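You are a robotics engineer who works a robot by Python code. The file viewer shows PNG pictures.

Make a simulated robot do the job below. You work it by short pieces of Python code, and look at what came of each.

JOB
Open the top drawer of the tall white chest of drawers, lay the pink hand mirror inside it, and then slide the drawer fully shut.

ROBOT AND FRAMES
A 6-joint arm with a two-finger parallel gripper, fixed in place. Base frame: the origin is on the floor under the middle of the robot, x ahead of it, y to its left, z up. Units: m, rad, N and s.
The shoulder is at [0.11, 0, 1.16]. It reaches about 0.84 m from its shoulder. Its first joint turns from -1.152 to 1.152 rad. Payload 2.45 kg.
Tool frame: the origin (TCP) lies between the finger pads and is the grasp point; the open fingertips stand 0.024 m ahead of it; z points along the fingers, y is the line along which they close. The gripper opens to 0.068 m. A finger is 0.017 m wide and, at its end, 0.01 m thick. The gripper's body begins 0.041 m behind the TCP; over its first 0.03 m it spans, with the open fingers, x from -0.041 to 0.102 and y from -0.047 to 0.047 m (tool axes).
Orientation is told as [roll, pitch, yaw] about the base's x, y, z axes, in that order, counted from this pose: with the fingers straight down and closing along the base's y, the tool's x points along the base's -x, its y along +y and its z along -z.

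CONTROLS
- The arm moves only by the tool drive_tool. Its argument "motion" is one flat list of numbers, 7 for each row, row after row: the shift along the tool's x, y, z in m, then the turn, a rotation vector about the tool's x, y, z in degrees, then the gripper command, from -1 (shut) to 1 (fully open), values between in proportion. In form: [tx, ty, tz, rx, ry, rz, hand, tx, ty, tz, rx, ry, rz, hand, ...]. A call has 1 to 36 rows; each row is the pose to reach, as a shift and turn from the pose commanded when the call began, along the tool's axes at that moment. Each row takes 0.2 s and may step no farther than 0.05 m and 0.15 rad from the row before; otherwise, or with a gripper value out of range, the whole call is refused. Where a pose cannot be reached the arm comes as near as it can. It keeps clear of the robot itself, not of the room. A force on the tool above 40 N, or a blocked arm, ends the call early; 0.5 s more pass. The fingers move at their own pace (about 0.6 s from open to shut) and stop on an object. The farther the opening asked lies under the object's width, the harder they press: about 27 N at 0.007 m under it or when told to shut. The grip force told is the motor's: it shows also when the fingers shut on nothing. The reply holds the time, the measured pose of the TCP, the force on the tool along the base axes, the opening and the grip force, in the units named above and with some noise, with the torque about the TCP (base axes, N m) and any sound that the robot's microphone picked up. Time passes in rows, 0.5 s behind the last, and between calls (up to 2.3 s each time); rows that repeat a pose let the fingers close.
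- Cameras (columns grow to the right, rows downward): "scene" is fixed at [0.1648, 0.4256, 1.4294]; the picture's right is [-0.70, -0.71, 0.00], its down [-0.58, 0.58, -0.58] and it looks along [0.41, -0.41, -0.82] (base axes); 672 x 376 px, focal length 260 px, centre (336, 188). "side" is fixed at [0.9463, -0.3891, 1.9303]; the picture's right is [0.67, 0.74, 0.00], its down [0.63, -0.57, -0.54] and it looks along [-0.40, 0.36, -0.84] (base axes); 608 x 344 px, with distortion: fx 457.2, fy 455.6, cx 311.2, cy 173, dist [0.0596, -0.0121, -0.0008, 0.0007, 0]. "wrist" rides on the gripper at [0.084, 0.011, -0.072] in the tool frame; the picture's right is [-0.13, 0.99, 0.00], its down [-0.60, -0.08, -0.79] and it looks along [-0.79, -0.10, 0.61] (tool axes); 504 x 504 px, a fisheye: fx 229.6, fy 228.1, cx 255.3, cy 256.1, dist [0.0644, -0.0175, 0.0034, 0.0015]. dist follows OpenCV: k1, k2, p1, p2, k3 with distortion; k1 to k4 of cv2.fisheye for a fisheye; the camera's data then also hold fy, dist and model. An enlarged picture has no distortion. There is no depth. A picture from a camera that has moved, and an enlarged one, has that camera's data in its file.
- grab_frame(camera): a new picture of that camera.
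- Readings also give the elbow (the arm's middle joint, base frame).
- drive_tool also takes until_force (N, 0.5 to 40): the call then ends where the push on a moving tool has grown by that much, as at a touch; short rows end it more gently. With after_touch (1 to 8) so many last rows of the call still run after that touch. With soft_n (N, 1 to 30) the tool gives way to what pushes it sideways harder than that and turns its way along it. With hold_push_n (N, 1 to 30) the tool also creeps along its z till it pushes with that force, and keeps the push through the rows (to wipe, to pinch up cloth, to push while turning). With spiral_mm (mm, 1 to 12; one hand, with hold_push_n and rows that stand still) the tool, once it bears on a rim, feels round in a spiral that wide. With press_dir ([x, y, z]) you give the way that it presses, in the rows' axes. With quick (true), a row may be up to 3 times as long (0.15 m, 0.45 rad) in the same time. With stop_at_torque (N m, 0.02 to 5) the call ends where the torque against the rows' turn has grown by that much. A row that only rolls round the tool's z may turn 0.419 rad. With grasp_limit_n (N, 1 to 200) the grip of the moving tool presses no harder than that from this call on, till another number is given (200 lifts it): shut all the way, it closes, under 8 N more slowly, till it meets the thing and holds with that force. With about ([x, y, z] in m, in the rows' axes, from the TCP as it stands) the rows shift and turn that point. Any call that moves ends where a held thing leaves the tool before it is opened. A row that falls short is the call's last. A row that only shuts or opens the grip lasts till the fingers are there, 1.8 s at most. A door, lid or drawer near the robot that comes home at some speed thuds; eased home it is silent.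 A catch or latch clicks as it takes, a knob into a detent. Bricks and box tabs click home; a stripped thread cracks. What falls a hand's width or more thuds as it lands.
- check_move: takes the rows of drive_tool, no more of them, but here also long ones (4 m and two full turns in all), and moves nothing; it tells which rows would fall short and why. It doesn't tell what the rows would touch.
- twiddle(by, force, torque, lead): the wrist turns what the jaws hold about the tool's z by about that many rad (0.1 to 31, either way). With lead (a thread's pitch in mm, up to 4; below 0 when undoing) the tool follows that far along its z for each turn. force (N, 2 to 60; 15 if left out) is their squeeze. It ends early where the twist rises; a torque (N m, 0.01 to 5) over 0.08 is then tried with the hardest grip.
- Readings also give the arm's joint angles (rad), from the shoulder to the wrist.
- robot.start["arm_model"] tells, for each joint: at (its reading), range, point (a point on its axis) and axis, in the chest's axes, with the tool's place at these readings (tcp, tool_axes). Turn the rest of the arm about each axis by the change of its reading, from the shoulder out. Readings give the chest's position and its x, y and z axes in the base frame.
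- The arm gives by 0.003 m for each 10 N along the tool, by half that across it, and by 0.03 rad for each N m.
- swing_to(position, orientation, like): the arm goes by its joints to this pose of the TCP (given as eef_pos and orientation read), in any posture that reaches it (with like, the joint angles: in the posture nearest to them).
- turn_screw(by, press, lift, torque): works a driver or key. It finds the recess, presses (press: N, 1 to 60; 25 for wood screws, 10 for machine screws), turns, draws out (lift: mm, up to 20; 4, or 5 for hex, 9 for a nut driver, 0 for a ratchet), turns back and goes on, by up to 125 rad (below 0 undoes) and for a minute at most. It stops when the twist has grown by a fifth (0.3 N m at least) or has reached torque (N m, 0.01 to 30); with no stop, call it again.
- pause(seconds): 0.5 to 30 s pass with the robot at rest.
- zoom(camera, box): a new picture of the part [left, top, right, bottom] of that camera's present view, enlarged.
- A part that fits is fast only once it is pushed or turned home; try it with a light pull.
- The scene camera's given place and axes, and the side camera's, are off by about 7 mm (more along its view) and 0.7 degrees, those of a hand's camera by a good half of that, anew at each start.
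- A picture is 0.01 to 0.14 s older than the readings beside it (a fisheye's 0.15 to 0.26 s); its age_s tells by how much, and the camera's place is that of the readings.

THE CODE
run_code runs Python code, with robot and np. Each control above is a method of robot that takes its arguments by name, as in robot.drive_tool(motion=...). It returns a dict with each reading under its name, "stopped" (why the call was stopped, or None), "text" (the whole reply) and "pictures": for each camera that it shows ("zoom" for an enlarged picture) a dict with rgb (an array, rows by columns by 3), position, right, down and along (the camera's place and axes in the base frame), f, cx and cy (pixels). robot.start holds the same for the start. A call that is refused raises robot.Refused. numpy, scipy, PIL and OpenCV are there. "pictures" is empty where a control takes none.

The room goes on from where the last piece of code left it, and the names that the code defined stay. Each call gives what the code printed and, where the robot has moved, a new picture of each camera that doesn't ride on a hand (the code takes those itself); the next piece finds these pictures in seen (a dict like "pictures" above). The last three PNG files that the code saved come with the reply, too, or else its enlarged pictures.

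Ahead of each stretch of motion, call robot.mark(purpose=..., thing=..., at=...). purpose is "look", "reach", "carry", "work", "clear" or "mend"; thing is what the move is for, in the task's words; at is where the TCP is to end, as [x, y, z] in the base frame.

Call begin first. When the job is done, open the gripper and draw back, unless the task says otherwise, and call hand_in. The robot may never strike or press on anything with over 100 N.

Request:
begin()

```text
The code runs in /workdir/runs/start0.
t: 0.0
eef_pos: [0.4225, 0.1041, 1.0643]
orientation: [0.0, -0.001, -0.001]
wrist_force: [1.1, 0.7, -0.3]
wrist_torque: [-0.01, 0.02, -0.02]
width: 0.0679
grasp_force: 0.0
joint angles: [-0.321, 0.136, 0.0, 2.241, 0.0, 0.764, 0.319]
elbow: [0.1801, 0.025, 1.4698]
chest position: [0.11, -0.0002, 1.1604]
chest axes: [[1.0, 0.0, 0.0], [0.0, 1.0, 0.0], [0.0, 0.0, 1.0]]
at 0 s; pictures: scene, side
```

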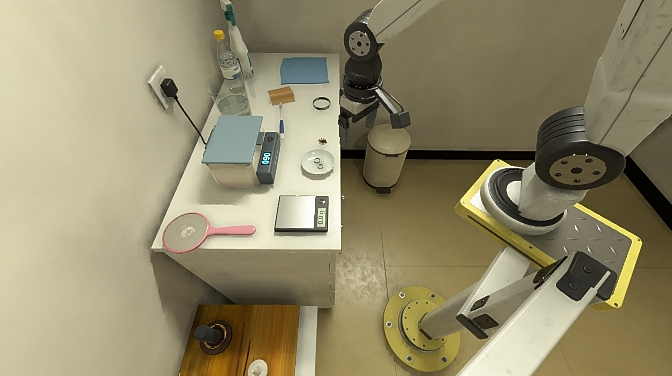

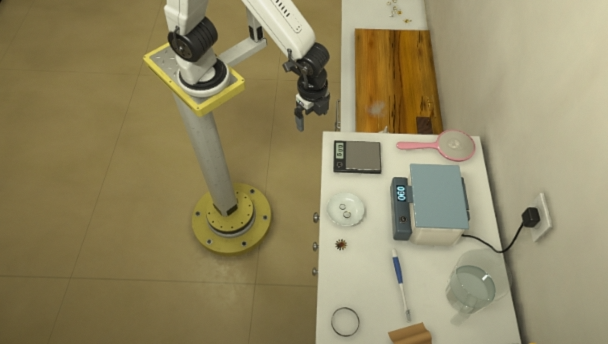

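```python
import json
print(robot.start.keys())
print(robot.start['arm_model'])
for k,v in robot.start['pictures'].items():
    print(k,{a:(b if a!='rgb' else b.shape) for a,b in v.items()})
from PIL import Image
w=robot.grab_frame(camera='wrist')
print(w['text'])
p=w['pictures']['wrist']
print({a:(b if a!='rgb' else b.shape) for a,b in p.items()})
Image.fromarray(p['rgb']).resize((1008,1008),Image.LANCZOS).save('w.png')
for c in ['scene','side']:
    im=Image.fromarray(robot.start['pictures'][c]['rgb']); im.resize((im.width*2,im.height*2),Image.LANCZOS).save(c+'.png')
```

```text
dict_keys(['stopped', 'text', 't', 'eef_pos', 'orientation', 'wrist_force', 'wrist_torque', 'width', 'grasp_force', 'joint angles', 'elbow', 'chest position', 'chest axes', 'pictures', 'arm_model'])
{'at': [-0.32062, 0.13683, 0.0, 2.2403, 0.00017, 0.76463, 0.32027], 'range': [[-1.11701, 1.11701], [-0.31416, 2.70526], [0.0, 0.0], [0.03491, 2.56563], [-2.86234, 2.86234], [-2.00713, 2.00713], [-3.00197, 3.00197]], 'point': [[0.0, 0.0, -0.118], [0.0, 0.0, 0.0], [0.0123, 0.0041, 0.0942], [0.068, 0.0226, 0.3099], [0.1597, 0.053, 0.2505], [0.313, 0.104, 0.0821], [0.313, 0.104, 0.0161]], 'axis': [[0.0, 0.0, -1.0], [-0.3152, 0.949, 0.0], [0.0, 0.0, 0.0], [-0.3152, 0.949, 0.0], [0.6569, 0.2181, -0.7217], [-0.315, 0.9491, 0.0001], [-0.0002, 0.0001, -1.0]], 'slides': [False, False, False, False, False, False, False], 'tcp': [0.313, 0.104, -0.0949], 'tool_axes': [[-1.0, -0.0002, 0.0002], [-0.0002, 1.0, 0.0001], [-0.0002, 0.0001, -1.0]]}
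scene {'position': array([0.1648, 0.4256, 1.4294]), 'right': array([-0.7048, -0.7094,  0.    ]), 'down': array([-0.5789,  0.5751, -0.5781]), 'along': array([ 0.4101, -0.4074, -0.816 ]), 'f': 259.7, 'cx': 336.0, 'cy': 188.0, 'age_s': 0.123, 'rgb': (376, 672, 3)}
wrist {'position': array([0.3376, 0.1142, 1.1393]), 'right': array([1.280e-01, 9.917e-01, 3.000e-04]), 'down': array([ 0.603 , -0.078 ,  0.7939]), 'along': array([ 0.7874, -0.1014, -0.608 ]), 'f': 229.6, 'cx': 255.3, 'cy': 256.1, 'fy': 228.1, 'dist': array([ 0.0644, -0.0175,  0.0034,  0.0015]), 'model': 'fisheye', 'age_s': 0.208, 'rgb': (504, 504, 3)}
side {'position': array([ 0.9463, -0.3891,  1.9303]), 'right': array([0.6717, 0.7408, 0.    ]), 'down': array([ 0.6257, -0.5673, -0.5354]), 'along': array([-0.3967,  0.3597, -0.8446]), 'f': 457.2, 'cx': 311.2, 'cy': 173.0, 'fy': 455.6, 'dist': array([ 0.0596, -0.0121, -0.0008,  0.0007,  0.    ]), 'model': 'radial', 'age_s': 0.098, 'rgb': (344, 608, 3)}
taken
{'position': array([0.3376, 0.1142, 1.1393]), 'right': array([1.280e-01, 9.917e-01, 3.000e-04]), 'down': array([ 0.603 , -0.078 ,  0.7939]), 'along': array([ 0.7874, -0.1014, -0.608 ]), 'f': 229.6, 'cx': 255.3, 'cy': 256.1, 'fy': 228.1, 'dist': array([ 0.0644, -0.0175,  0.0034,  0.0015]), 'model': 'fisheye', 'age_s': 0.208, 'rgb': (504, 504, 3)}
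at 0 s; pictures: w.png, scene.png, side.png
```

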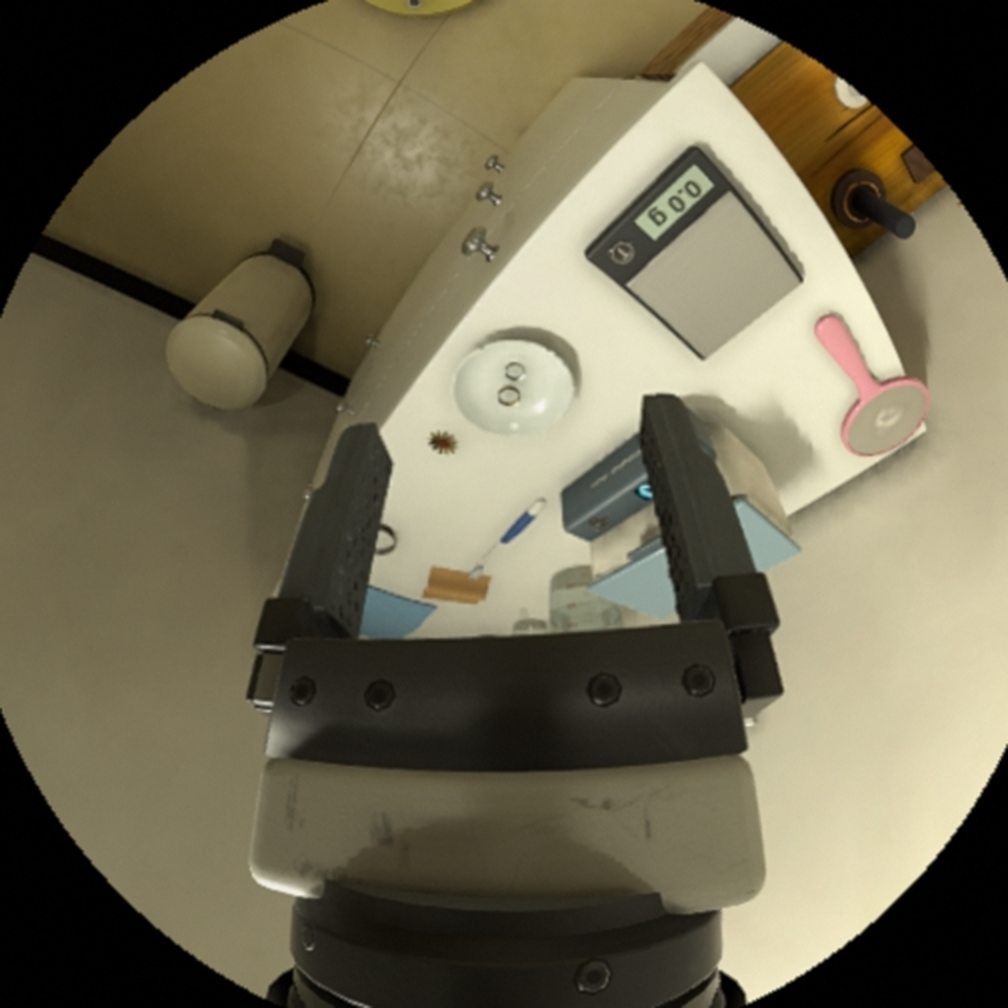

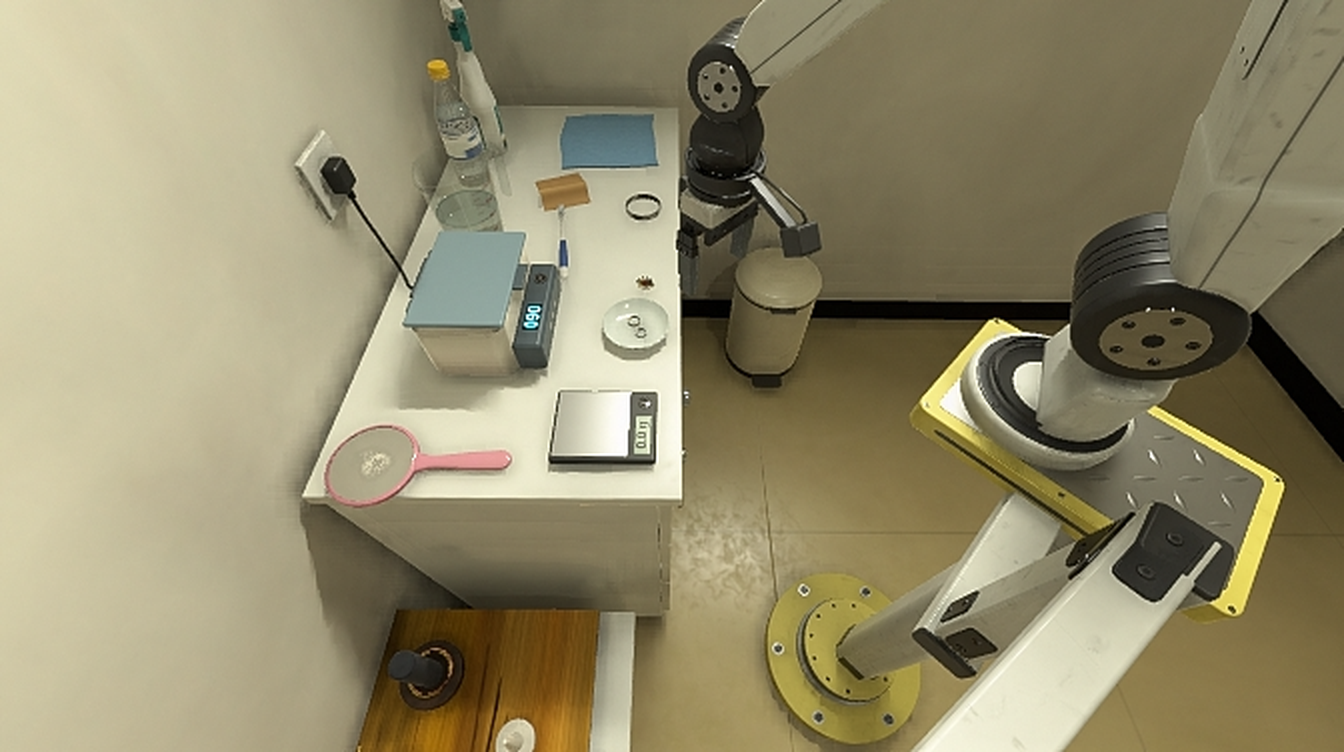

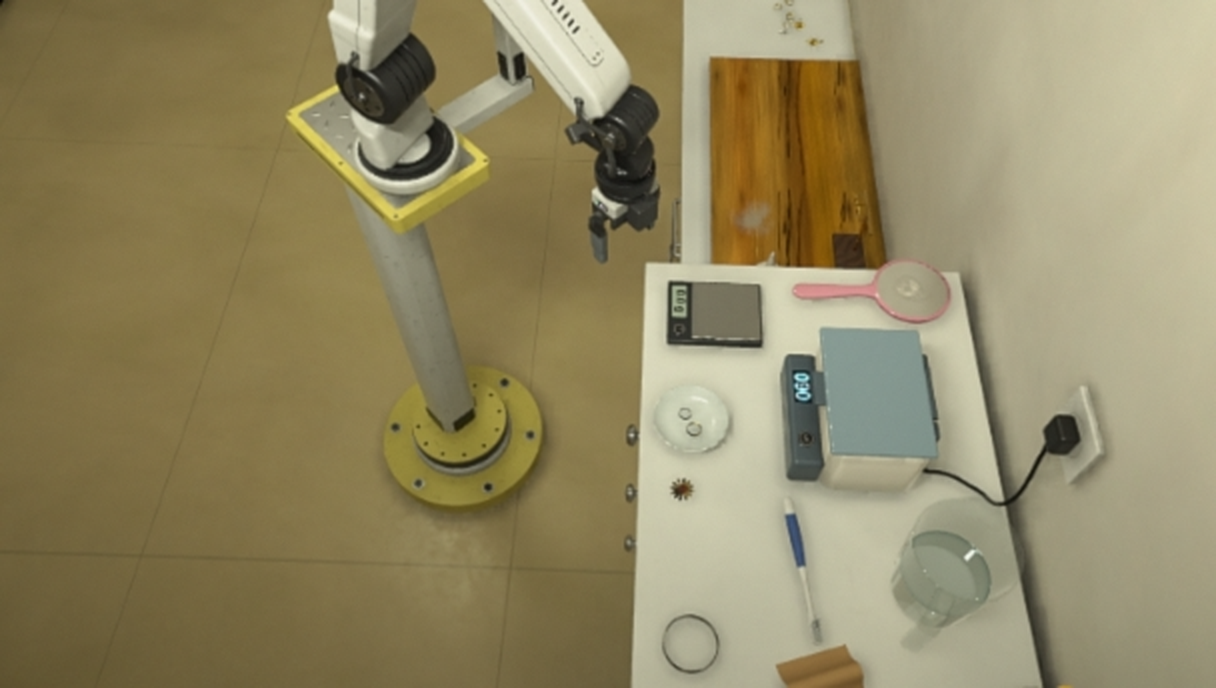

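```python
import cv2
from scipy.spatial.transform import Rotation as Rot
def ray(p,u,v):
    fx=p['f']; fy=p.get('fy',fx)
    K=np.array([[fx,0,p['cx']],[0,fy,p['cy']],[0,0,1.]])
    pt=np.array([[[u,v]]],float)
    m=p.get('model')
    if m=='fisheye':
        x=(u-p['cx'])/fx; y=(v-p['cy'])/fy; rd=np.hypot(x,y); k=p['dist']; th=rd
        for i in range(30):
            f=th*(1+k[0]*th**2+k[1]*th**4+k[2]*th**6+k[3]*th**8)-rd
            th-=f/(1+3*k[0]*th**2+5*k[1]*th**4+7*k[2]*th**6+9*k[3]*th**8)
        c=np.array([np.sin(th)*x/max(rd,1e-9),np.sin(th)*y/max(rd,1e-9),np.cos(th)])
    elif m=='radial':
        x,y=cv2.undistortPoints(pt,K,np.array(p['dist']))[0,0]; c=np.array([x,y,1])
    else:
        c=np.array([(u-p['cx'])/fx,(v-p['cy'])/fy,1])
    d=c[0]*np.array(p['right'])+c[1]*np.array(p['down'])+c[2]*np.array(p['along'])
    return np.array(p['position']),d/np.linalg.norm(d)
def proj(p,X):
    X=np.array(X,float)-np.array(p['position']); c=np.array([X@p['right'],X@p['down'],X@p['along']])
    fx=p['f']; fy=p.get('fy',fx); m=p.get('model')
    if m=='fisheye':
        r=np.hypot(c[0],c[1]); th=np.arctan2(r,c[2]); k=p['dist']
        rd=th*(1+k[0]*th**2+k[1]*th**4+k[2]*th**6+k[3]*th**8)
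        x,y=rd*c[0]/r,rd*c[1]/r
    else:
        x,y=c[0]/c[2],c[1]/c[2]
        if m=='radial':
            k1,k2,p1,p2,k3=p['dist']; r2=x*x+y*y; s=1+k1*r2+k2*r2*r2+k3*r2**3
            x,y=x*s+2*p1*x*y+p2*(r2+2*x*x), y*s+p1*(r2+2*y*y)+2*p2*x*y
    return np.array([fx*x+p['cx'],fy*y+p['cy']])
def tri(rays):
    A=np.zeros((3,3));b=np.zeros(3)
    for o,d in rays:
        M=np.eye(3)-np.outer(d,d);A+=M;b+=M@o
    X=np.linalg.solve(A,b)
    return X,[round(float(np.linalg.norm(np.cross(X-o,d))),4) for o,d in rays]
def onz(p,u,v,z):
    o,d=ray(p,u,v); return o+d*(z-o[2])/d[2]
def meta(p): return {a:(b if a!='rgb' else b.shape) for a,b in p.items()}
def Z(cam,box,name):
    r=robot.zoom(camera=cam,box=box); p=r['pictures']['zoom']; Image.fromarray(p['rgb']).save(name+'.png'); print(name,meta(p)); return p
np.set_printoptions(precision=4,suppress=True)
S0=robot.start['pictures']
zw1=Z('wrist',[140,20,370,270],'zw1')
zw2=Z('wrist',[205,65,285,145],'zw2')
zs1=Z('side',[280,195,380,295],'zs1')
```

```text
zw1 {'position': array([0.3376, 0.1142, 1.1393]), 'right': array([0.128 , 0.9917, 0.0003]), 'down': array([ 0.603 , -0.078 ,  0.7939]), 'along': array([ 0.7874, -0.1014, -0.608 ]), 'f': 284.7, 'cx': 252.6, 'cy': 485.2, 'age_s': 0.208, 'rgb': (504, 504, 3)}
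zw2 {'position': array([0.3376, 0.1142, 1.1393]), 'right': array([0.128 , 0.9917, 0.0003]), 'down': array([ 0.603 , -0.078 ,  0.7939]), 'along': array([ 0.7874, -0.1014, -0.608 ]), 'f': 923.5, 'cx': 305.3, 'cy': 985.1, 'age_s': 0.208, 'rgb': (504, 504, 3)}
zs1 {'position': array([ 0.9463, -0.3891,  1.9303]), 'right': array([0.6717, 0.7408, 0.    ]), 'down': array([ 0.6257, -0.5673, -0.5354]), 'along': array([-0.3967,  0.3597, -0.8446]), 'f': 1581.4, 'cx': 239.0, 'cy': -76.3, 'age_s': 0.098, 'rgb': (346, 608, 3)}
at 0 s; pictures: zw1.png, zw2.png, zs1.png
```

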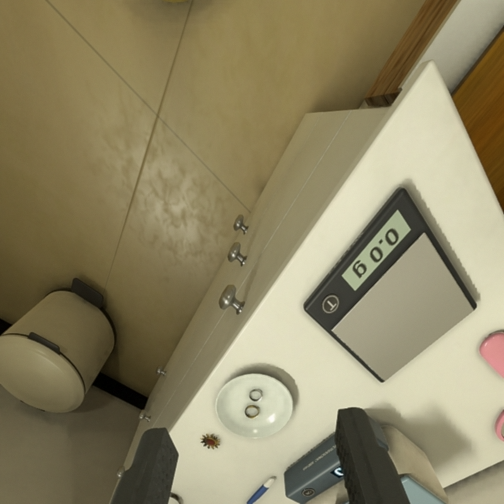

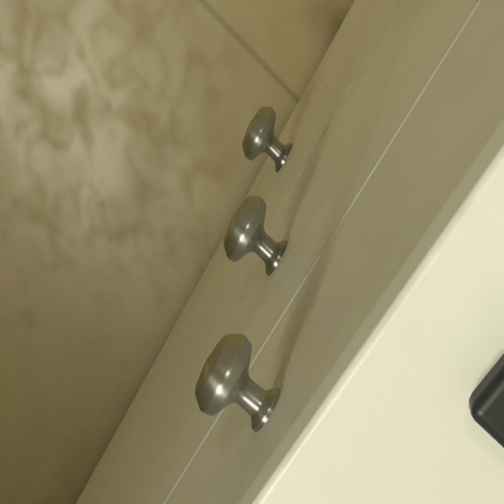

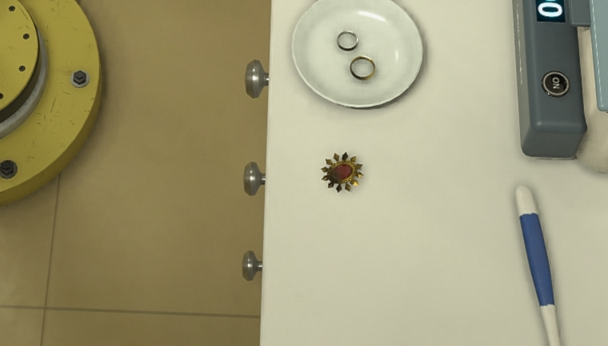

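```python
W0=S0['wrist'];SC=S0['scene'];SD=S0['side']
print('knob1',tri([ray(zw2,224,374),ray(zs1,255,79)]))
print('knob2',tri([ray(zw2,245,228),ray(zs1,252,179)]))
print('knob3',tri([ray(zw2,259,133),ray(zs1,249,266)]))
print('front-left corner',tri([ray(zw1,431,61),ray(SC,682/2,499/2),ray(SD,646/2,263/2)]))
print('back-left corner',tri([ray(W0,927/2,431/2),ray(SC,304/2,496/2),ray(SD,959/2,272/2)]))
print('brooch',tri([ray(zw1,210,440),ray(SC,645/2,283/2),ray(zs1,342,172)]))
print('mirror handle end',tri([ray(W0,826/2,316/2),ray(SC,511/2,459/2),ray(SD,793/2,290/2)]))
zm1=Z('side',[385,115,495,175],'zm1')
zm2=Z('scene',[145,195,275,265],'zm2')
zw3=Z('wrist',[140,110,260,260],'zw3')
```

```text
knob1 (array([0.4892, 0.0527, 0.6729]), [0.0062, 0.0062])
knob2 (array([0.4891, 0.0525, 0.4509]), [0.0071, 0.0071])
knob3 (array([0.4893, 0.0521, 0.2042]), [0.0085, 0.0085])
front-left corner (array([0.3312, 0.2319, 0.7983]), [0.0033, 0.0075, 0.0102])
back-left corner (array([0.6651, 0.5675, 0.8107]), [0.0033, 0.0072, 0.0102])
brooch (array([0.6431, 0.0046, 0.804 ]), [0.0019, 0.0072, 0.009])
mirror handle end (array([0.5214, 0.3557, 0.813 ]), [0.0047, 0.0081, 0.0109])
zm1 {'position': array([ 0.9463, -0.3891,  1.9303]), 'right': array([0.6717, 0.7408, 0.    ]), 'down': array([ 0.6257, -0.5673, -0.5354]), 'along': array([-0.3967,  0.3597, -0.8446]), 'f': 2564.2, 'cx': -412.7, 'cy': 329.5, 'age_s': 0.098, 'rgb': (346, 608, 3)}
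zm2 {'position': array([0.1648, 0.4256, 1.4294]), 'right': array([-0.7048, -0.7094,  0.    ]), 'down': array([-0.5789,  0.5751, -0.5781]), 'along': array([ 0.4101, -0.4074, -0.816 ]), 'f': 1342.7, 'cx': 987.3, 'cy': -29.1, 'age_s': 0.123, 'rgb': (376, 672, 3)}
zw3 {'position': array([0.3376, 0.1142, 1.1393]), 'right': array([0.128 , 0.9917, 0.0003]), 'down': array([ 0.603 , -0.078 ,  0.7939]), 'along': array([ 0.7874, -0.1014, -0.608 ]), 'f': 624.2, 'cx': 437.7, 'cy': 492.4, 'age_s': 0.208, 'rgb': (504, 504, 3)}
at 0 s; pictures: zm1.png, zm2.png, zw3.png
```

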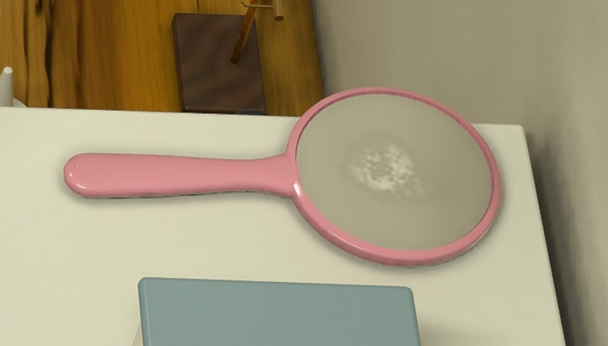

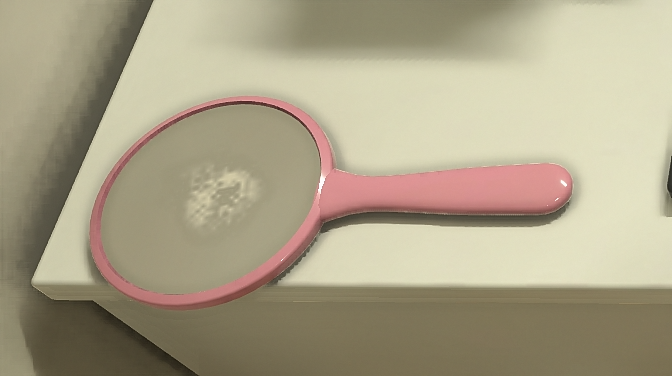

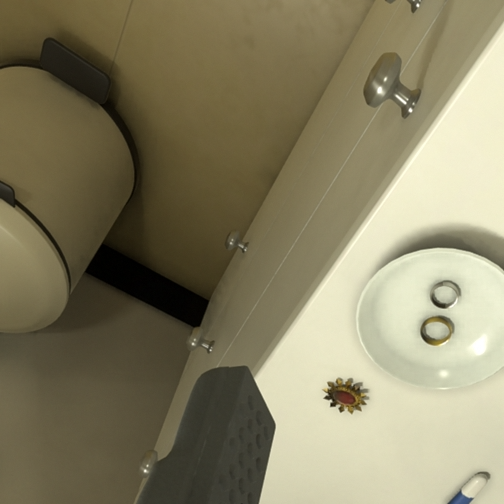

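```python
za=Z('side',[315,122,395,182],'za')
zb=Z('scene',[265,185,355,260],'zb')
zc=Z('wrist',[280,20,420,190],'zc')
```

```text
za {'position': array([ 0.9463, -0.3891,  1.9303]), 'right': array([0.6717, 0.7408, 0.    ]), 'down': array([ 0.6257, -0.5673, -0.5354]), 'along': array([-0.3967,  0.3597, -0.8446]), 'f': 2626.0, 'cx': 53.1, 'cy': 293.5, 'age_s': 0.098, 'rgb': (346, 608, 3)}
zb {'position': array([0.1648, 0.4256, 1.4294]), 'right': array([-0.7048, -0.7094,  0.    ]), 'down': array([-0.5789,  0.5751, -0.5781]), 'along': array([ 0.4101, -0.4074, -0.816 ]), 'f': 1302.2, 'cx': 466.3, 'cy': 15.0, 'age_s': 0.123, 'rgb': (376, 672, 3)}
zc {'position': array([0.3376, 0.1142, 1.1393]), 'right': array([0.128 , 0.9917, 0.0003]), 'down': array([ 0.603 , -0.078 ,  0.7939]), 'along': array([ 0.7874, -0.1014, -0.608 ]), 'f': 247.8, 'cx': -27.5, 'cy': 531.2, 'age_s': 0.208, 'rgb': (504, 504, 3)}
at 0 s; pictures: za.png, zb.png, zc.png
```

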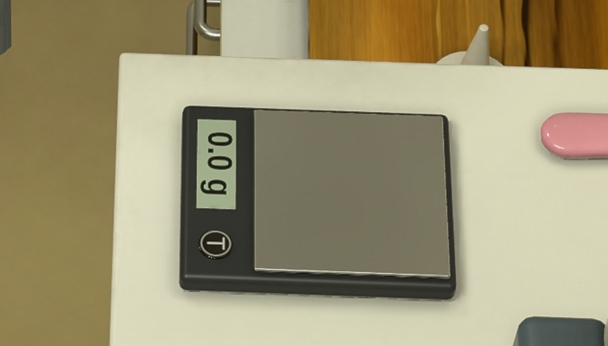

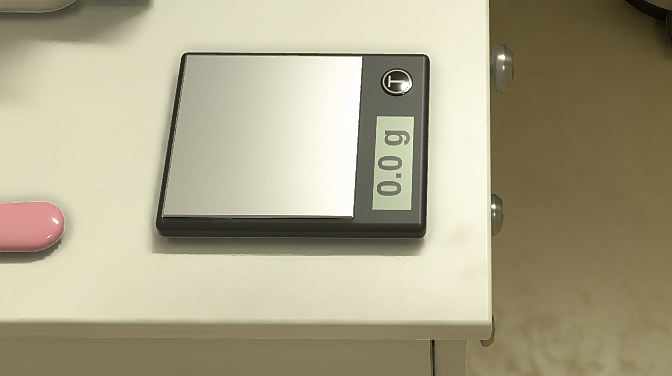

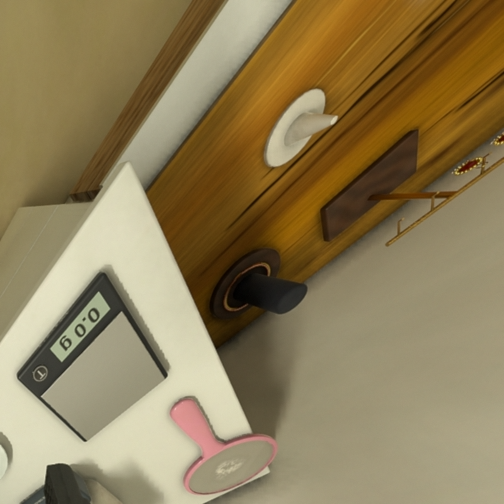

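```python
zd=Z('side',[270,70,350,140],'zd')
ze=Z('scene',[325,80,420,155],'ze')
zf=Z('wrist',[140,180,400,330],'zf')
```

```text
zd {'position': array([ 0.9463, -0.3891,  1.9303]), 'right': array([0.6717, 0.7408, 0.    ]), 'down': array([ 0.6257, -0.5673, -0.5354]), 'along': array([-0.3967,  0.3597, -0.8446]), 'f': 2261.6, 'cx': 309.8, 'cy': 509.2, 'age_s': 0.098, 'rgb': (346, 608, 3)}
ze {'position': array([0.1648, 0.4256, 1.4294]), 'right': array([-0.7048, -0.7094,  0.    ]), 'down': array([-0.5789,  0.5751, -0.5781]), 'along': array([ 0.4101, -0.4074, -0.816 ]), 'f': 1302.2, 'cx': 153.0, 'cy': 541.4, 'age_s': 0.123, 'rgb': (376, 672, 3)}
zf {'position': array([0.3376, 0.1142, 1.1393]), 'right': array([0.128 , 0.9917, 0.0003]), 'down': array([ 0.603 , -0.078 ,  0.7939]), 'along': array([ 0.7874, -0.1014, -0.608 ]), 'f': 389.4, 'cx': 217.4, 'cy': 254.1, 'age_s': 0.208, 'rgb': (504, 504, 3)}
at 0 s; pictures: zd.png, ze.png, zf.png
```

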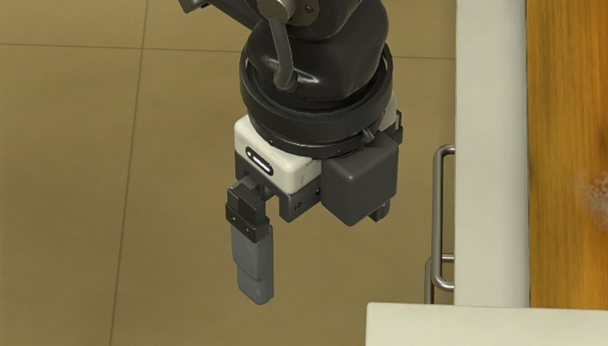

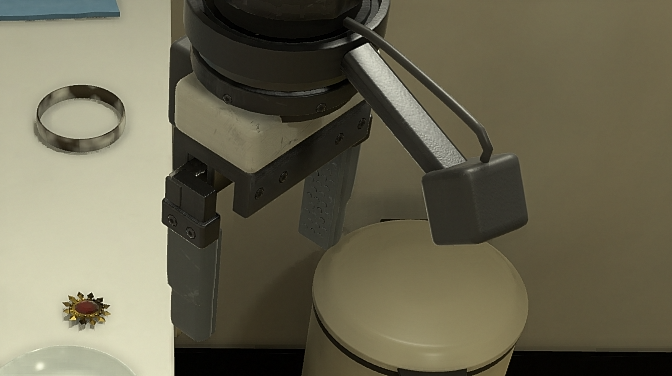

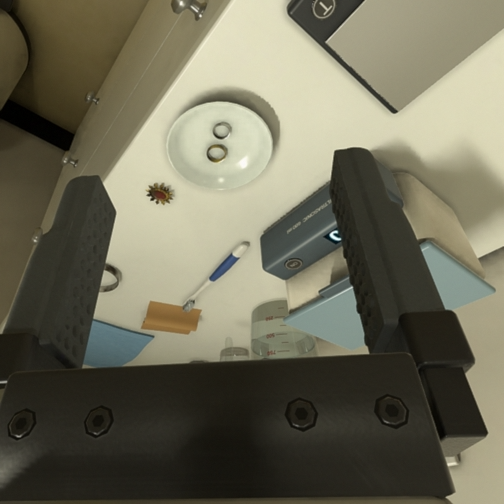

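```python
zg=Z('wrist',[285,68,405,185],'zg')
zh=Z('side',[185,178,280,258],'zh')
zi=Z('scene',[375,280,470,376],'zi')
```

```text
zg {'position': array([0.3376, 0.1142, 1.1393]), 'right': array([0.128 , 0.9917, 0.0003]), 'down': array([ 0.603 , -0.078 ,  0.7939]), 'along': array([ 0.7874, -0.1014, -0.608 ]), 'f': 560.9, 'cx': -56.3, 'cy': 684.2, 'age_s': 0.208, 'rgb': (504, 504, 3)}
zh {'position': array([ 0.9463, -0.3891,  1.9303]), 'right': array([0.6717, 0.7408, 0.    ]), 'down': array([ 0.6257, -0.5673, -0.5354]), 'along': array([-0.3967,  0.3597, -0.8446]), 'f': 1972.1, 'cx': 642.2, 'cy': -21.9, 'age_s': 0.098, 'rgb': (346, 608, 3)}
zi {'position': array([0.1648, 0.4256, 1.4294]), 'right': array([-0.7048, -0.7094,  0.    ]), 'down': array([-0.5789,  0.5751, -0.5781]), 'along': array([ 0.4101, -0.4074, -0.816 ]), 'f': 1017.3, 'cx': -2.8, 'cy': -360.3, 'age_s': 0.123, 'rgb': (376, 672, 3)}
at 0 s; pictures: zg.png, zh.png, zi.png
```

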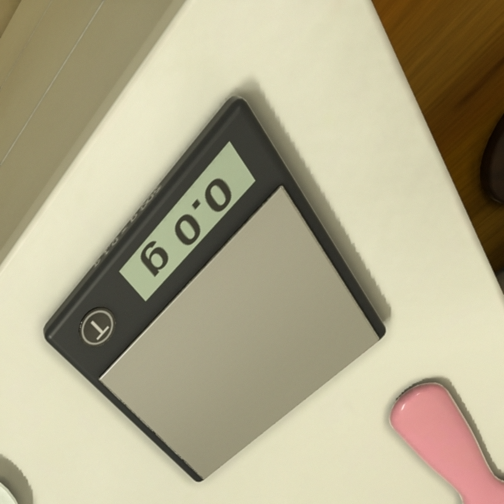

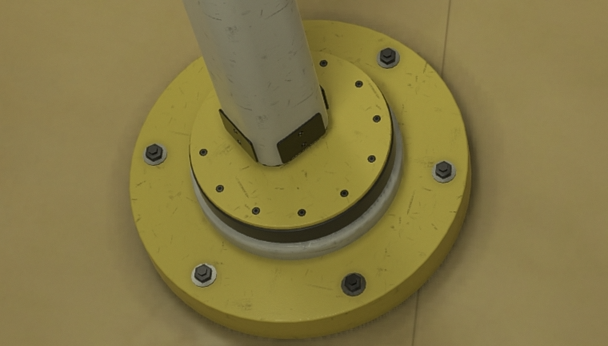

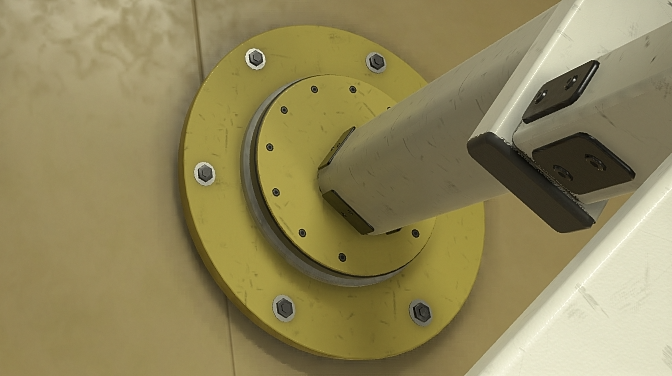

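```python
zj=Z('scene',[195,105,345,195],'zj')
zk=Z('side',[380,155,560,255],'zk')
zl=Z('wrist',[395,150,475,235],'zl')
```

```text
zj {'position': array([0.1648, 0.4256, 1.4294]), 'right': array([-0.7048, -0.7094,  0.    ]), 'down': array([-0.5789,  0.5751, -0.5781]), 'along': array([ 0.4101, -0.4074, -0.816 ]), 'f': 1085.1, 'cx': 611.7, 'cy': 346.8, 'age_s': 0.123, 'rgb': (376, 672, 3)}
zk {'position': array([ 0.9463, -0.3891,  1.9303]), 'right': array([0.6717, 0.7408, 0.    ]), 'down': array([ 0.6257, -0.5673, -0.5354]), 'along': array([-0.3967,  0.3597, -0.8446]), 'f': 1579.0, 'cx': -236.7, 'cy': 62.1, 'age_s': 0.098, 'rgb': (346, 608, 3)}
zl {'position': array([0.3376, 0.1142, 1.1393]), 'right': array([0.128 , 0.9917, 0.0003]), 'down': array([ 0.603 , -0.078 ,  0.7939]), 'along': array([ 0.7874, -0.1014, -0.608 ]), 'f': 669.1, 'cx': -455.4, 'cy': 519.6, 'age_s': 0.208, 'rgb': (504, 504, 3)}
at 0 s; pictures: zj.png, zk.png, zl.png
```

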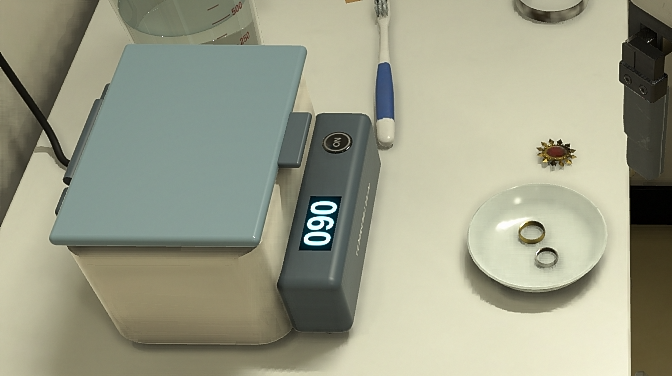

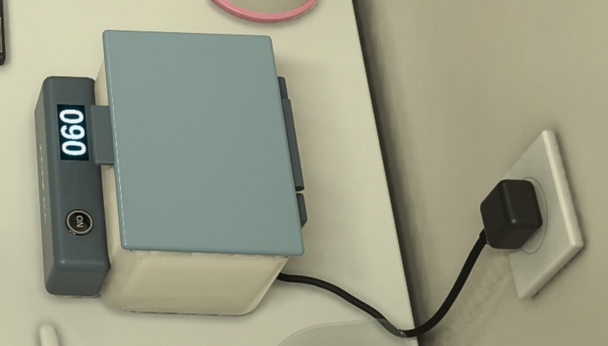

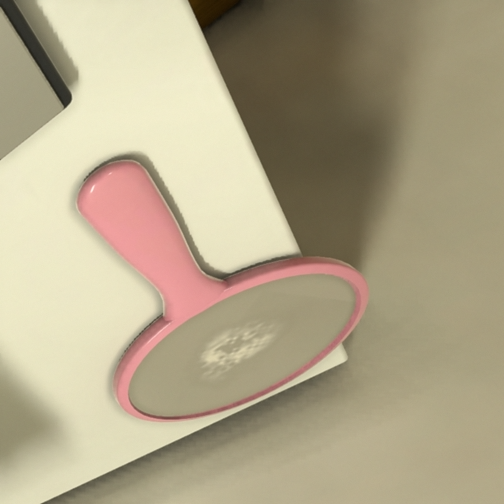

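```python
from scipy.optimize import least_squares
def Rtool(o): return Rot.from_euler('xyz',o).as_matrix()@np.diag([-1.,1,-1])
def corr(p,c):
    A=np.array([p['right'],p['down'],p['along']]).T
    q=dict(p); q['position']=np.array(p['position'])+A@c[:3]
    B=A@Rot.from_rotvec(c[3:]).as_matrix(); q['right'],q['down'],q['along']=B.T
    return q
OBS={ # name: [(cam,pic,u,v,sigma)]
'T':[('side',za,215,243,1),('scene',zb,396,81,1),('wrist',zg,97,326,1)],
'd1':[('side',za,197,119.5,1),('scene',zb,411.5,209.5,1),('wrist',zg,231,141,1)],
'd2':[('side',za,236,120.5,1),('scene',zb,372,209.5,1),('wrist',zg,254,180,1)],
'd3':[('side',za,236,209.5,1),('scene',zb,376.5,116,1),('wrist',zg,144,301,1)],
'd4':[('side',za,196,208,1),('scene',zb,414.5,116.5,1),('wrist',zg,119,270,1)],
'p1':[('side',za,255,269,1),('scene',zb,361.5,57,1),('wrist',zg,100,379,1)],
'p2':[('side',za,449.5,275,1),('scene',zb,187,55,1),('wrist',zg,203,480,1)],
'p3':[('side',za,442,116,1),('scene',zb,163,215,1),('wrist',zg,379,338,1)],
'brooch':[('side',zs1,342,172,1.5),('scene',zj,556,152,1.5),('wrist',zw3,346,396,1.5)],
'ring1':[('side',zs1,347,40,1.5),('scene',zj,546,257,1.5),('wrist',zw3,445,294,1.5)],
'ring2':[('side',zs1,362,67,1.5),('scene',zj,531,232,1.5),('wrist',zw3,437,330,1.5)],
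'ON':[('side',zk,79,221,1),('scene',zj,337,142,1),('wrist',zf,294,264,1)],
'k1':[('side',zs1,255,79,1.5),('wrist',zw2,224,374,2),('scene',zb,502,68,3)],
'k2':[('side',zs1,252,179,1.5),('wrist',zw2,245,228,2)],
'k3':[('side',zs1,249,266,1.5),('wrist',zw2,259,133,2)],
'FL':[('side',za,120,53,2),('scene',zb,492,322,3),('wrist',zw1,431,61,2)],
'BL':[('side',zm1,524,125,2),('scene',zm2,31,283,3),('wrist',zl,348,361,2)],
'lid1':[('side',zk,104,30,2),('scene',zj,258,244,2),('wrist',zf,424,240,2)],
'lid2':[('side',zk,270,36,2),('scene',zj,50,241,2),('wrist',zf,495,290,2)],
'lid3':[('side',zk,122,248,2),('scene',zj,306,46,2),('wrist',zf,287,320,2)],
}
T0=np.array([0.4228,0.104,1.065]); R0=Rtool([0,0,0])
KNOWN=[('side',zd,256,293,3,T0+R0@[0,-.039,.024]),('scene',ze,193.5,327,3,T0+R0@[0,.039,.024]),('scene',ze,320,235,3,T0+R0@[0,-.039,.024])]
T0r=np.array(robot.start['eef_pos']);R0r=Rtool(robot.start['orientation'])
KNOWN+=[('wrist',zf,99,176,4,T0r+R0r@[.0085,-.034,.024]),('wrist',zf,116,210,4,T0r+R0r@[-.0085,-.034,.024]),('wrist',zf,335,150,4,T0r+R0r@[.0085,.034,.024]),('wrist',zf,330,182,4,T0r+R0r@[-.0085,.034,.024])]
for k in KNOWN: print(k[0],k[2:4],proj(k[1],k[5]))
BOLT=[('side',zh,u,v) for u,v in [(388,58),(444,172),(353,285),(204,275),(155,154)]]+[('scene',zi,u,v) for u,v in [(255,59),(375,63),(204,174),(283,308),(420,313)]]
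for b in BOLT:
    X=onz(b[1],b[2],b[3],0.04);print(b[0],X,np.hypot(*X[:2]),np.degrees(np.arctan2(X[1],X[0])))
```

```text
side (256, 293) [279.0888 289.4449]
scene (193.5, 327) [198.1232 329.9346]
scene (320, 235) [322.0961 239.1873]
wrist (99, 176) [111.3991 163.3135]
wrist (116, 210) [127.7439 201.0282]
wrist (335, 150) [327.8635 140.6772]
wrist (330, 182) [323.0146 182.6616]
side [-0.0529  0.1373  0.04  ] 0.14712520694739614 111.08617114735975
side [0.0979 0.0943 0.04  ] 0.1359773685653174 43.93448304635857
side [ 0.1359 -0.0575  0.04  ] 0.14752904273221504 -22.935970455589015
side [ 0.0233 -0.165   0.04  ] 0.16663556147832118 -81.95603542348147
side [-0.1273 -0.122   0.04  ] 0.17635080502986616 -136.2252957905101
scene [ 0.1554 -0.0358  0.04  ] 0.15950374313875193 -12.982348088573882
scene [ 0.0431 -0.1419  0.04  ] 0.14831679668828596 -73.09661661275427
scene [0.1186 0.1159 0.04  ] 0.16584289001743038 44.340075513490554
scene [-0.0306  0.1596  0.04  ] 0.16255509504301824 100.86567469932682
scene [-0.1435  0.0528  0.04  ] 0.15290861187111768 159.7971027673414
at 0 s; pictures: none, as the robot has not moved
```

```python
names=list(OBS)
X0=[tri([ray(o[1],o[2],o[3]) for o in OBS[n]])[0] for n in names]
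bang=np.radians([105,45,-15,-75,-135,-15,-75,45,105,165])
cams=['side','scene','wrist']
def res(x):
    C={c:x[6*i:6*i+6] for i,c in enumerate(cams)}; r=[]
    for c in cams:
        s=0.55 if c=='wrist' else 1
        r+=list(C[c][:3]/(np.array([.005,.005,.008])*s))+list(C[c][3:]/(np.radians(.5)*s))
    zb_,rb,ph,dy,dz=x[18:23]
    r+=[dy/.003,dz/.002]
    for b,a in zip(BOLT,bang):
        r+=list((proj(corr(b[1],C[b[0]]),[rb*np.cos(a+ph),rb*np.sin(a+ph),zb_])-b[2:4])/1.5)
    for k in KNOWN:
        X=k[5]+np.array([0,np.sign(k[5][1]-.104)*dy,dz])
        r+=list((proj(corr(k[1],C[k[0]]),X)-k[2:4])/k[4])
    P=x[23:].reshape(-1,3)
    for n,X in zip(names,P):
        for o in OBS[n]: r+=list((proj(corr(o[1],C[o[0]]),X)-o[2:4])/o[4])
    D=dict(zip(names,P))
    r+=[(D['FL'][2]-D['BL'][2])/.001]+list((D['k1']-D['k2'])[:2]/.0005)+list((D['k1']-D['k3'])[:2]/.0005)
    return np.array(r)
sol=least_squares(res,np.r_[np.zeros(18),.04,.155,0,0,0,np.ravel(X0)],x_scale=0.01,loss='soft_l1')
x=sol.x; CAL={c:x[6*i:6*i+6] for i,c in enumerate(cams)}
print(np.sqrt(np.mean(res(x)**2)),np.abs(res(x)).max())
for c in cams: print(c,CAL[c][:3],np.degrees(CAL[c][3:]))
print(x[18:23])
cov=np.linalg.inv(sol.jac.T@sol.jac); sd=np.sqrt(np.diag(cov))
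PT=dict(zip(names,x[23:].reshape(-1,3)))
for i,n in enumerate(names): print(n,PT[n],sd[23+3*i:26+3*i])
```

```text
0.4988693573781114 2.43973812346826
side [ 0.0033 -0.0015  0.0012] [ 0.0093  0.4059 -0.0324]
scene [-0.0004  0.001   0.0013] [ 0.0562  0.3444 -0.4007]
wrist [ 0.0012 -0.0022  0.0048] [ 0.1392 -0.0995 -0.0617]
[ 0.0468  0.1553 -0.0206  0.0013  0.0015]
T [0.4637 0.1768 0.818 ] [0.0012 0.0009 0.0029]
d1 [0.4012 0.2249 0.8172] [0.0012 0.001  0.003 ]
d2 [0.4155 0.2391 0.8167] [0.0012 0.001  0.003 ]
d3 [0.4557 0.1994 0.8168] [0.0012 0.0009 0.0029]
d4 [0.441  0.1851 0.8168] [0.0012 0.0009 0.0029]
p1 [0.4891 0.1803 0.8191] [0.0013 0.0009 0.0029]
p2 [0.5579 0.2493 0.8205] [0.0016 0.0013 0.0029]
p3 [0.487  0.3194 0.82  ] [0.0015 0.0014 0.0029]
brooch [0.6441 0.0078 0.8044] [0.002  0.0015 0.0031]
ring1 [0.5662 0.0897 0.8076] [0.0017 0.0011 0.0031]
ring2 [0.5918 0.0814 0.8081] [0.0018 0.0012 0.0031]
ON [0.7167 0.1559 0.8651] [0.0022 0.0014 0.0028]
k1 [0.4931 0.0585 0.6718] [0.0017 0.0012 0.004 ]
k2 [0.4931 0.0585 0.4504] [0.0017 0.0013 0.0057]
k3 [0.4932 0.0585 0.2039] [0.0018 0.0013 0.0083]
FL [0.3336 0.2331 0.8013] [0.0013 0.0012 0.0032]
BL [0.6709 0.5746 0.8016] [0.0027 0.003  0.0032]
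lid1 [0.631  0.2676 0.9127] [0.0026 0.0018 0.0033]
lid2 [0.7207 0.3589 0.915 ] [0.0026 0.002  0.0029]
lid3 [0.7622 0.1377 0.9147] [0.0025 0.0019 0.003 ]
at 0 s; pictures: none, as the robot has not moved
```

```python
ZT=0.8012
def cs(p): return corr(p,CAL['side'])
def cc(p): return corr(p,CAL['scene'])
def cw(p): return corr(p,CAL['wrist'])
FL=PT['FL'];BL=PT['BL']
print('depth dir',np.degrees(np.arctan2(*(BL-FL)[1::-1])),np.linalg.norm(BL-FL))
FR=onz(cc(SC),678/2,108/2,ZT); print('FR',FR,np.linalg.norm(FR-FL),np.degrees(np.arctan2(*(FR-FL)[1::-1])))
e=onz(cs(zs1),260,345,ZT);print(e,np.degrees(np.arctan2(*(e-FL)[1::-1])))
e=onz(cs(SD),631/2,687/2,ZT);print(e,np.degrees(np.arctan2(*(e-FL)[1::-1])))
ang=np.radians(45.3)
D=np.array([np.cos(ang),np.sin(ang),0]); Tt=np.array([np.sin(ang),-np.cos(ang),0]); UP=np.array([0,0,1.])
def ch(X): X=np.array(X); return np.array([(X-FL)@Tt,(X-FL)@D,X[2]])
def fromch(t,d,z): X=FL+t*Tt+d*D; X[2]=z; return X
print('k1',ch(PT['k1']),'origin',ch([0,0,0]),'shoulder',ch([.11,0,1.16]))
kz=PT['k1'][2]
for nm,p,u,v in [('top',cs(zs1),255,59),('bot',cs(zs1),255,98),('front',cs(zs1),245,79),('back',cs(zs1),264,79),('w base',cw(zw2),265,409),('w base a',cw(zw2),277,388),('w base b',cw(zw2),254,431),('w head a',cw(zw2),243,334),('w head b',cw(zw2),205,414),('w front',cw(zw2),205,360),('w neck',cw(zw2),247,393),('gap',cw(zw2),335,233)]:
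    print(nm,ch(onz(p,u,v,kz)))
def ond(p,u,v,d):
    o,r=ray(p,u,v); return o+r*(d-(o-FL)@D)/(r@D)
kd=ch(PT['k1'])[1]
for u,v in [(148,463),(195,341),(233,241)]: print('far knobs',ch(ond(cw(zw3),u,v,kd)))
for nm,p,u,v in [('end',cs(zm1),64,175),('end',cc(zm2),573,187),('neck',cs(zm1),250,174),('neck',cc(zm2),370,193),('tip',cs(zm1),503,178),('tip',cc(zm2),95,200),('w1',cs(zm1),90,153),('w2',cs(zm1),90,198),('n1',cs(zm1),240,159),('n2',cs(zm1),240,192),('h1',cs(zm1),375,87),('h2',cs(zm1),415,262)]:
    X=onz(p,u,v,ZT+0.009);print(nm,X,ch(X))
for n in ['lid1','lid2','lid3','p2','p3']: print(n,ch(PT[n]))
```

```text
depth dir 45.35052646262089 0.479952392737982
FR [ 1.0132 -0.4405  0.8012] 0.9568841013226335 -44.75108036612022
[ 0.6997 -0.1294  0.8012] -44.71887058843731
[ 0.7813 -0.2109  0.8012] -44.764120918595204
k1 [ 0.2362 -0.012   0.6718] origin [-0.0731 -0.4004  0.    ] shoulder [ 0.005 -0.323  1.16 ]
top [ 0.2158 -0.0123  0.6718]
bot [ 0.2543 -0.011   0.6718]
front [ 0.2361 -0.0205  0.6718]
back [ 0.2353 -0.0037  0.6718]
w base [0.2366 0.0102 0.6718]
w base a [0.2264 0.0096 0.6718]
w base b [0.2472 0.0115 0.6718]
w head a [ 0.2185 -0.0141  0.6718]
w head b [ 0.2549 -0.0103  0.6718]
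w front [ 0.2367 -0.0219  0.6718]
w neck [0.2362 0.0001 0.6718]
gap [ 0.1677 -0.0044  0.6718]
far knobs [ 0.732  -0.012   0.6663]
far knobs [ 0.7153 -0.012   0.4631]
far knobs [ 0.7035 -0.012   0.2336]
end [0.5267 0.3554 0.8102] [0.0512 0.2228 0.8102]
end [0.5238 0.3573 0.8102] [0.0478 0.2221 0.8102]
neck [0.5936 0.4304 0.8102] [0.0461 0.3231 0.8102]
neck [0.5922 0.4319 0.8102] [0.044  0.3232 0.8102]
tip [0.687  0.5296 0.8102] [0.0426 0.4593 0.8102]
tip [0.6846 0.5316 0.8102] [0.0396 0.459  0.8102]
w1 [0.5263 0.3769 0.8102] [0.0359 0.2377 0.8102]
w2 [0.5463 0.3544 0.8102] [0.0658 0.2358 0.8102]
n1 [0.5835 0.4341 0.8102] [0.0363 0.3187 0.8102]
n2 [0.5977 0.4172 0.8102] [0.0583 0.3165 0.8102]
h1 [0.6018 0.5275 0.8102] [-0.0164  0.3979  0.8102]
h2 [0.689  0.4506 0.8102] [0.0996 0.4046 0.8102]
lid1 [0.1871 0.2337 0.9127]
lid2 [0.1867 0.3616 0.915 ]
lid3 [0.3717 0.2336 0.9147]
p2 [0.148  0.1693 0.8205]
p3 [0.0483 0.1692 0.82  ]
at 0 s; pictures: none, as the robot has not moved
```

```python
from scipy.interpolate import CubicSpline, PchipInterpolator
from scipy.spatial.transform import Slerp
AM=robot.start['arm_model']; CP=np.array([0.11,0,1.16])
def fk(q,pts=False):
    R=np.eye(3);p=np.zeros(3);out=[]
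    for i in range(7):
        a=np.array(AM['axis'][i]);c=np.array(AM['point'][i]); out.append(CP+R@c+p)
        if np.linalg.norm(a)<.5: continue
        Ri=Rot.from_rotvec(a/np.linalg.norm(a)*(q[i]-AM['at'][i])).as_matrix()
        p=p+R@(c-Ri@c);R=R@Ri
    P=CP+R@AM['tcp']+p; Rt=R@np.array(AM['tool_axes']).T
    return (P,Rt,out) if pts else (P,Rt)
IDX=[0,1,3,4,5,6]
def ik(P,R,q0):
    def f(x):
        q=np.zeros(7);q[IDX]=x;p,r=fk(q)
        return np.r_[p-P,0.3*Rot.from_matrix(r@R.T).as_rotvec()]
    s=least_squares(f,np.array(q0)[IDX],method='lm');q=np.zeros(7);q[IDX]=s.x
    return q,np.linalg.norm(s.fun)
def Ryt(yaw,tilt): return Rtool([0,-np.radians(tilt),np.radians(yaw)])
CMD=[np.array([0.4228,0.104,1.0648]),Rtool([0,0,0])]
def rows(poses):
    P0,R0=CMD; out=[]
    for P,R,g in poses:
        out+=list(R0.T@(P-P0))+list(np.degrees(Rot.from_matrix(R0.T@R).as_rotvec()))+[g]
    return [float(v) for v in out]
def steps(poses):
    L=[(CMD[0],CMD[1],0)]+poses
    return max(np.linalg.norm(a[0]-b[0]) for a,b in zip(L,L[1:])),max(Rot.from_matrix(a[1].T@b[1]).magnitude() for a,b in zip(L,L[1:]))
def ease(s): return s*s*(3-2*s)
def bez(ctrl,s):
    c=[np.array(v,float) for v in ctrl]
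    while len(c)>1: c=[a*(1-s)+b*s for a,b in zip(c,c[1:])]
    return c[0]
def sim(poses,q,every=1):
    for i,(P,R,g) in enumerate(poses):
        q,e=ik(P,R,q)
        if i%every==0 or i==len(poses)-1: print(i,ch(P).round(3),q[IDX].round(2),round(e,4),'wrist',ch(fk(q,True)[2][5]).round(3))
    return q
def go(poses,**kw):
    global LAST
    r=robot.drive_tool(motion=rows(poses),**kw); LAST=r
    if r['stopped'] or 'soft_n' in kw or 'hold_push_n' in kw: CMD[:]=[np.array(r['eef_pos']),Rtool(r['orientation'])]
    else: CMD[:]=[poses[-1][0].copy(),poses[-1][1].copy()]
    print(r['text']); print('chest coords',ch(r['eef_pos']),'cmd',ch(CMD[0])); return r
def gw(w): return 2*w/0.068-1
TILT=48
RK=Ryt(45.3,TILT); print(RK[:,2])
K=PT['k1'].copy(); PRE=K-0.07*RK[:,2]
N=18
path1=[]
for i in range(1,N+1):
    s=ease(i/N)
    P=bez([CMD[0],fromch(.18,-.07,.98),PRE-0.08*RK[:,2],PRE],s)
    path1.append((P,Ryt(45.3*ease(min(1,i/N*1.25)),TILT*s),1))
print(steps(path1))
q=sim(path1,robot.start['joint angles'])
q=sim([(K-D*d,RK,0) for d in np.linspace(0,.26,14)],q)
print(robot.check_move(motion=rows(path1))['text'])
print(proj(W0,fromch(.478,.011,.67)))
zz=Z('wrist',[165,160,225,230],'zz')
print(proj(cw(zz),fromch(.478,.011,.77)),proj(cw(zz),fromch(.478,.011,.57)))
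```

```text
[ 0.5227  0.5282 -0.6691]
(np.float64(0.03632728187626446), 0.10645212221139905)
0 [ 0.155 -0.03   1.063] [-0.32  0.14  2.25 -0.    0.75  0.31] 0.0 wrist [ 0.154 -0.031  1.239]
1 [ 0.157 -0.033  1.056] [-0.31  0.14  2.27 -0.01  0.7   0.28] 0.0 wrist [ 0.153 -0.037  1.233]
2 [ 0.16  -0.038  1.044] [-0.3   0.15  2.31 -0.02  0.62  0.23] 0.0 wrist [ 0.153 -0.047  1.221]
3 [ 0.165 -0.045  1.027] [-0.28  0.17  2.36 -0.03  0.51  0.15] 0.0 wrist [ 0.154 -0.06   1.203]
4 [ 0.171 -0.053  1.006] [-0.24  0.21  2.41 -0.01  0.36  0.03] 0.0 wrist [ 0.156 -0.076  1.18 ]
5 [ 0.179 -0.061  0.979] [-0.19  0.28  2.46  0.12  0.19 -0.22] 0.0 wrist [ 0.161 -0.095  1.152]
6 [ 0.187 -0.07   0.948] [-0.13  0.39  2.49  1.71  0.07 -1.96] 0.0 wrist [ 0.168 -0.115  1.118]
7 [ 0.196 -0.078  0.915] [-0.05  0.53  2.49  2.55  0.25 -2.95] 0.0 wrist [ 0.176 -0.135  1.081]
8 [ 0.205 -0.084  0.88 ] [ 0.03  0.69  2.46  2.59  0.43 -3.16] 0.0 wrist [ 0.187 -0.154  1.042]
9 [ 0.213 -0.089  0.846] [ 0.11  0.85  2.4   2.54  0.58 -3.28] 0.0 wrist [ 0.199 -0.17   1.002]
10 [ 0.22  -0.09   0.814] [ 0.18  1.    2.32  2.46  0.69 -3.36] 0.0 wrist [ 0.21  -0.183  0.965]
11 [ 0.226 -0.09   0.787] [ 0.23  1.12  2.24  2.38  0.76 -3.4 ] 0.0 wrist [ 0.22  -0.192  0.931]
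12 [ 0.231 -0.086  0.764] [ 0.27  1.22  2.15  2.31  0.82 -3.42] 0.0 wrist [ 0.228 -0.198  0.901]
13 [ 0.234 -0.081  0.746] [ 0.28  1.3   2.08  2.26  0.87 -3.42] 0.0 wrist [ 0.233 -0.2    0.877]
14 [ 0.235 -0.075  0.733] [ 0.29  1.36  2.03  2.24  0.91 -3.41] 0.0 wrist [ 0.235 -0.199  0.859]
15 [ 0.236 -0.07   0.725] [ 0.28  1.4   1.99  2.24  0.94 -3.4 ] 0.0 wrist [ 0.236 -0.198  0.847]
16 [ 0.236 -0.066  0.72 ] [ 0.28  1.42  1.96  2.23  0.96 -3.4 ] 0.0 wrist [ 0.236 -0.196  0.84 ]
17 [ 0.236 -0.064  0.719] [ 0.28  1.43  1.96  2.23  0.97 -3.4 ] 0.0 wrist [ 0.236 -0.196  0.837]
0 [ 0.236 -0.012  0.672] [ 0.12  1.56  1.73  2.33  0.94 -3.29] 0.0 wrist [ 0.236 -0.144  0.79 ]
1 [ 0.236 -0.032  0.672] [ 0.18  1.57  1.76  2.29  0.95 -3.33] 0.0 wrist [ 0.236 -0.164  0.79 ]
2 [ 0.236 -0.052  0.672] [ 0.24  1.57  1.79  2.26  0.97 -3.37] 0.0 wrist [ 0.236 -0.184  0.79 ]
3 [ 0.236 -0.072  0.672] [ 0.3   1.58  1.81  2.21  0.97 -3.41] 0.0 wrist [ 0.236 -0.204  0.79 ]
4 [ 0.236 -0.092  0.672] [ 0.37  1.58  1.83  2.17  0.97 -3.45] 0.0 wrist [ 0.236 -0.224  0.79 ]
5 [ 0.236 -0.112  0.672] [ 0.45  1.58  1.85  2.12  0.96 -3.48] 0.0 wrist [ 0.236 -0.244  0.79 ]
6 [ 0.236 -0.132  0.672] [ 0.53  1.59  1.86  2.06  0.95 -3.51] 0.0 wrist [ 0.236 -0.264  0.79 ]
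7 [ 0.236 -0.152  0.672] [ 0.61  1.59  1.87  2.    0.93 -3.54] 0.0 wrist [ 0.236 -0.284  0.79 ]
8 [ 0.236 -0.172  0.672] [ 0.7   1.59  1.88  1.93  0.91 -3.56] 0.0 wrist [ 0.236 -0.304  0.79 ]
9 [ 0.236 -0.192  0.672] [ 0.78  1.59  1.88  1.85  0.89 -3.58] 0.0 wrist [ 0.236 -0.324  0.79 ]
10 [ 0.236 -0.212  0.672] [ 0.87  1.59  1.88  1.78  0.86 -3.58] 0.0 wrist [ 0.236 -0.344  0.79 ]
11 [ 0.236 -0.232  0.672] [ 0.95  1.59  1.87  1.69  0.83 -3.58] 0.0 wrist [ 0.236 -0.364  0.79 ]
12 [ 0.236 -0.252  0.672] [ 1.04  1.59  1.86  1.61  0.8  -3.56] 0.0 wrist [ 0.236 -0.384  0.79 ]
13 [ 0.236 -0.272  0.672] [ 1.11  1.58  1.85  1.51  0.78 -3.54] 0.0 wrist [ 0.236 -0.404  0.79 ]
would fall short: row 7, 8, 9, 10, 11, 12, 13, 14, 15, 16, 17, 18 (row 7: the arm can't take that pose from this posture; short by 0.008 m and 0.035 rad; another posture of the arm reaches the last pose)
[192.5156 199.3593]
zz {'position': array([0.3376, 0.1142, 1.1393]), 'right': array([0.128 , 0.9917, 0.0003]), 'down': array([ 0.603 , -0.078 ,  0.7939]), 'along': array([ 0.7874, -0.1014, -0.608 ]), 'f': 1446.3, 'cx': 661.2, 'cy': 670.5, 'age_s': 0.208, 'rgb': (504, 504, 3)}
[197.5023 482.7332] [287.4703 157.2678]
at 0 s; pictures: scene, side, zz.png
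```

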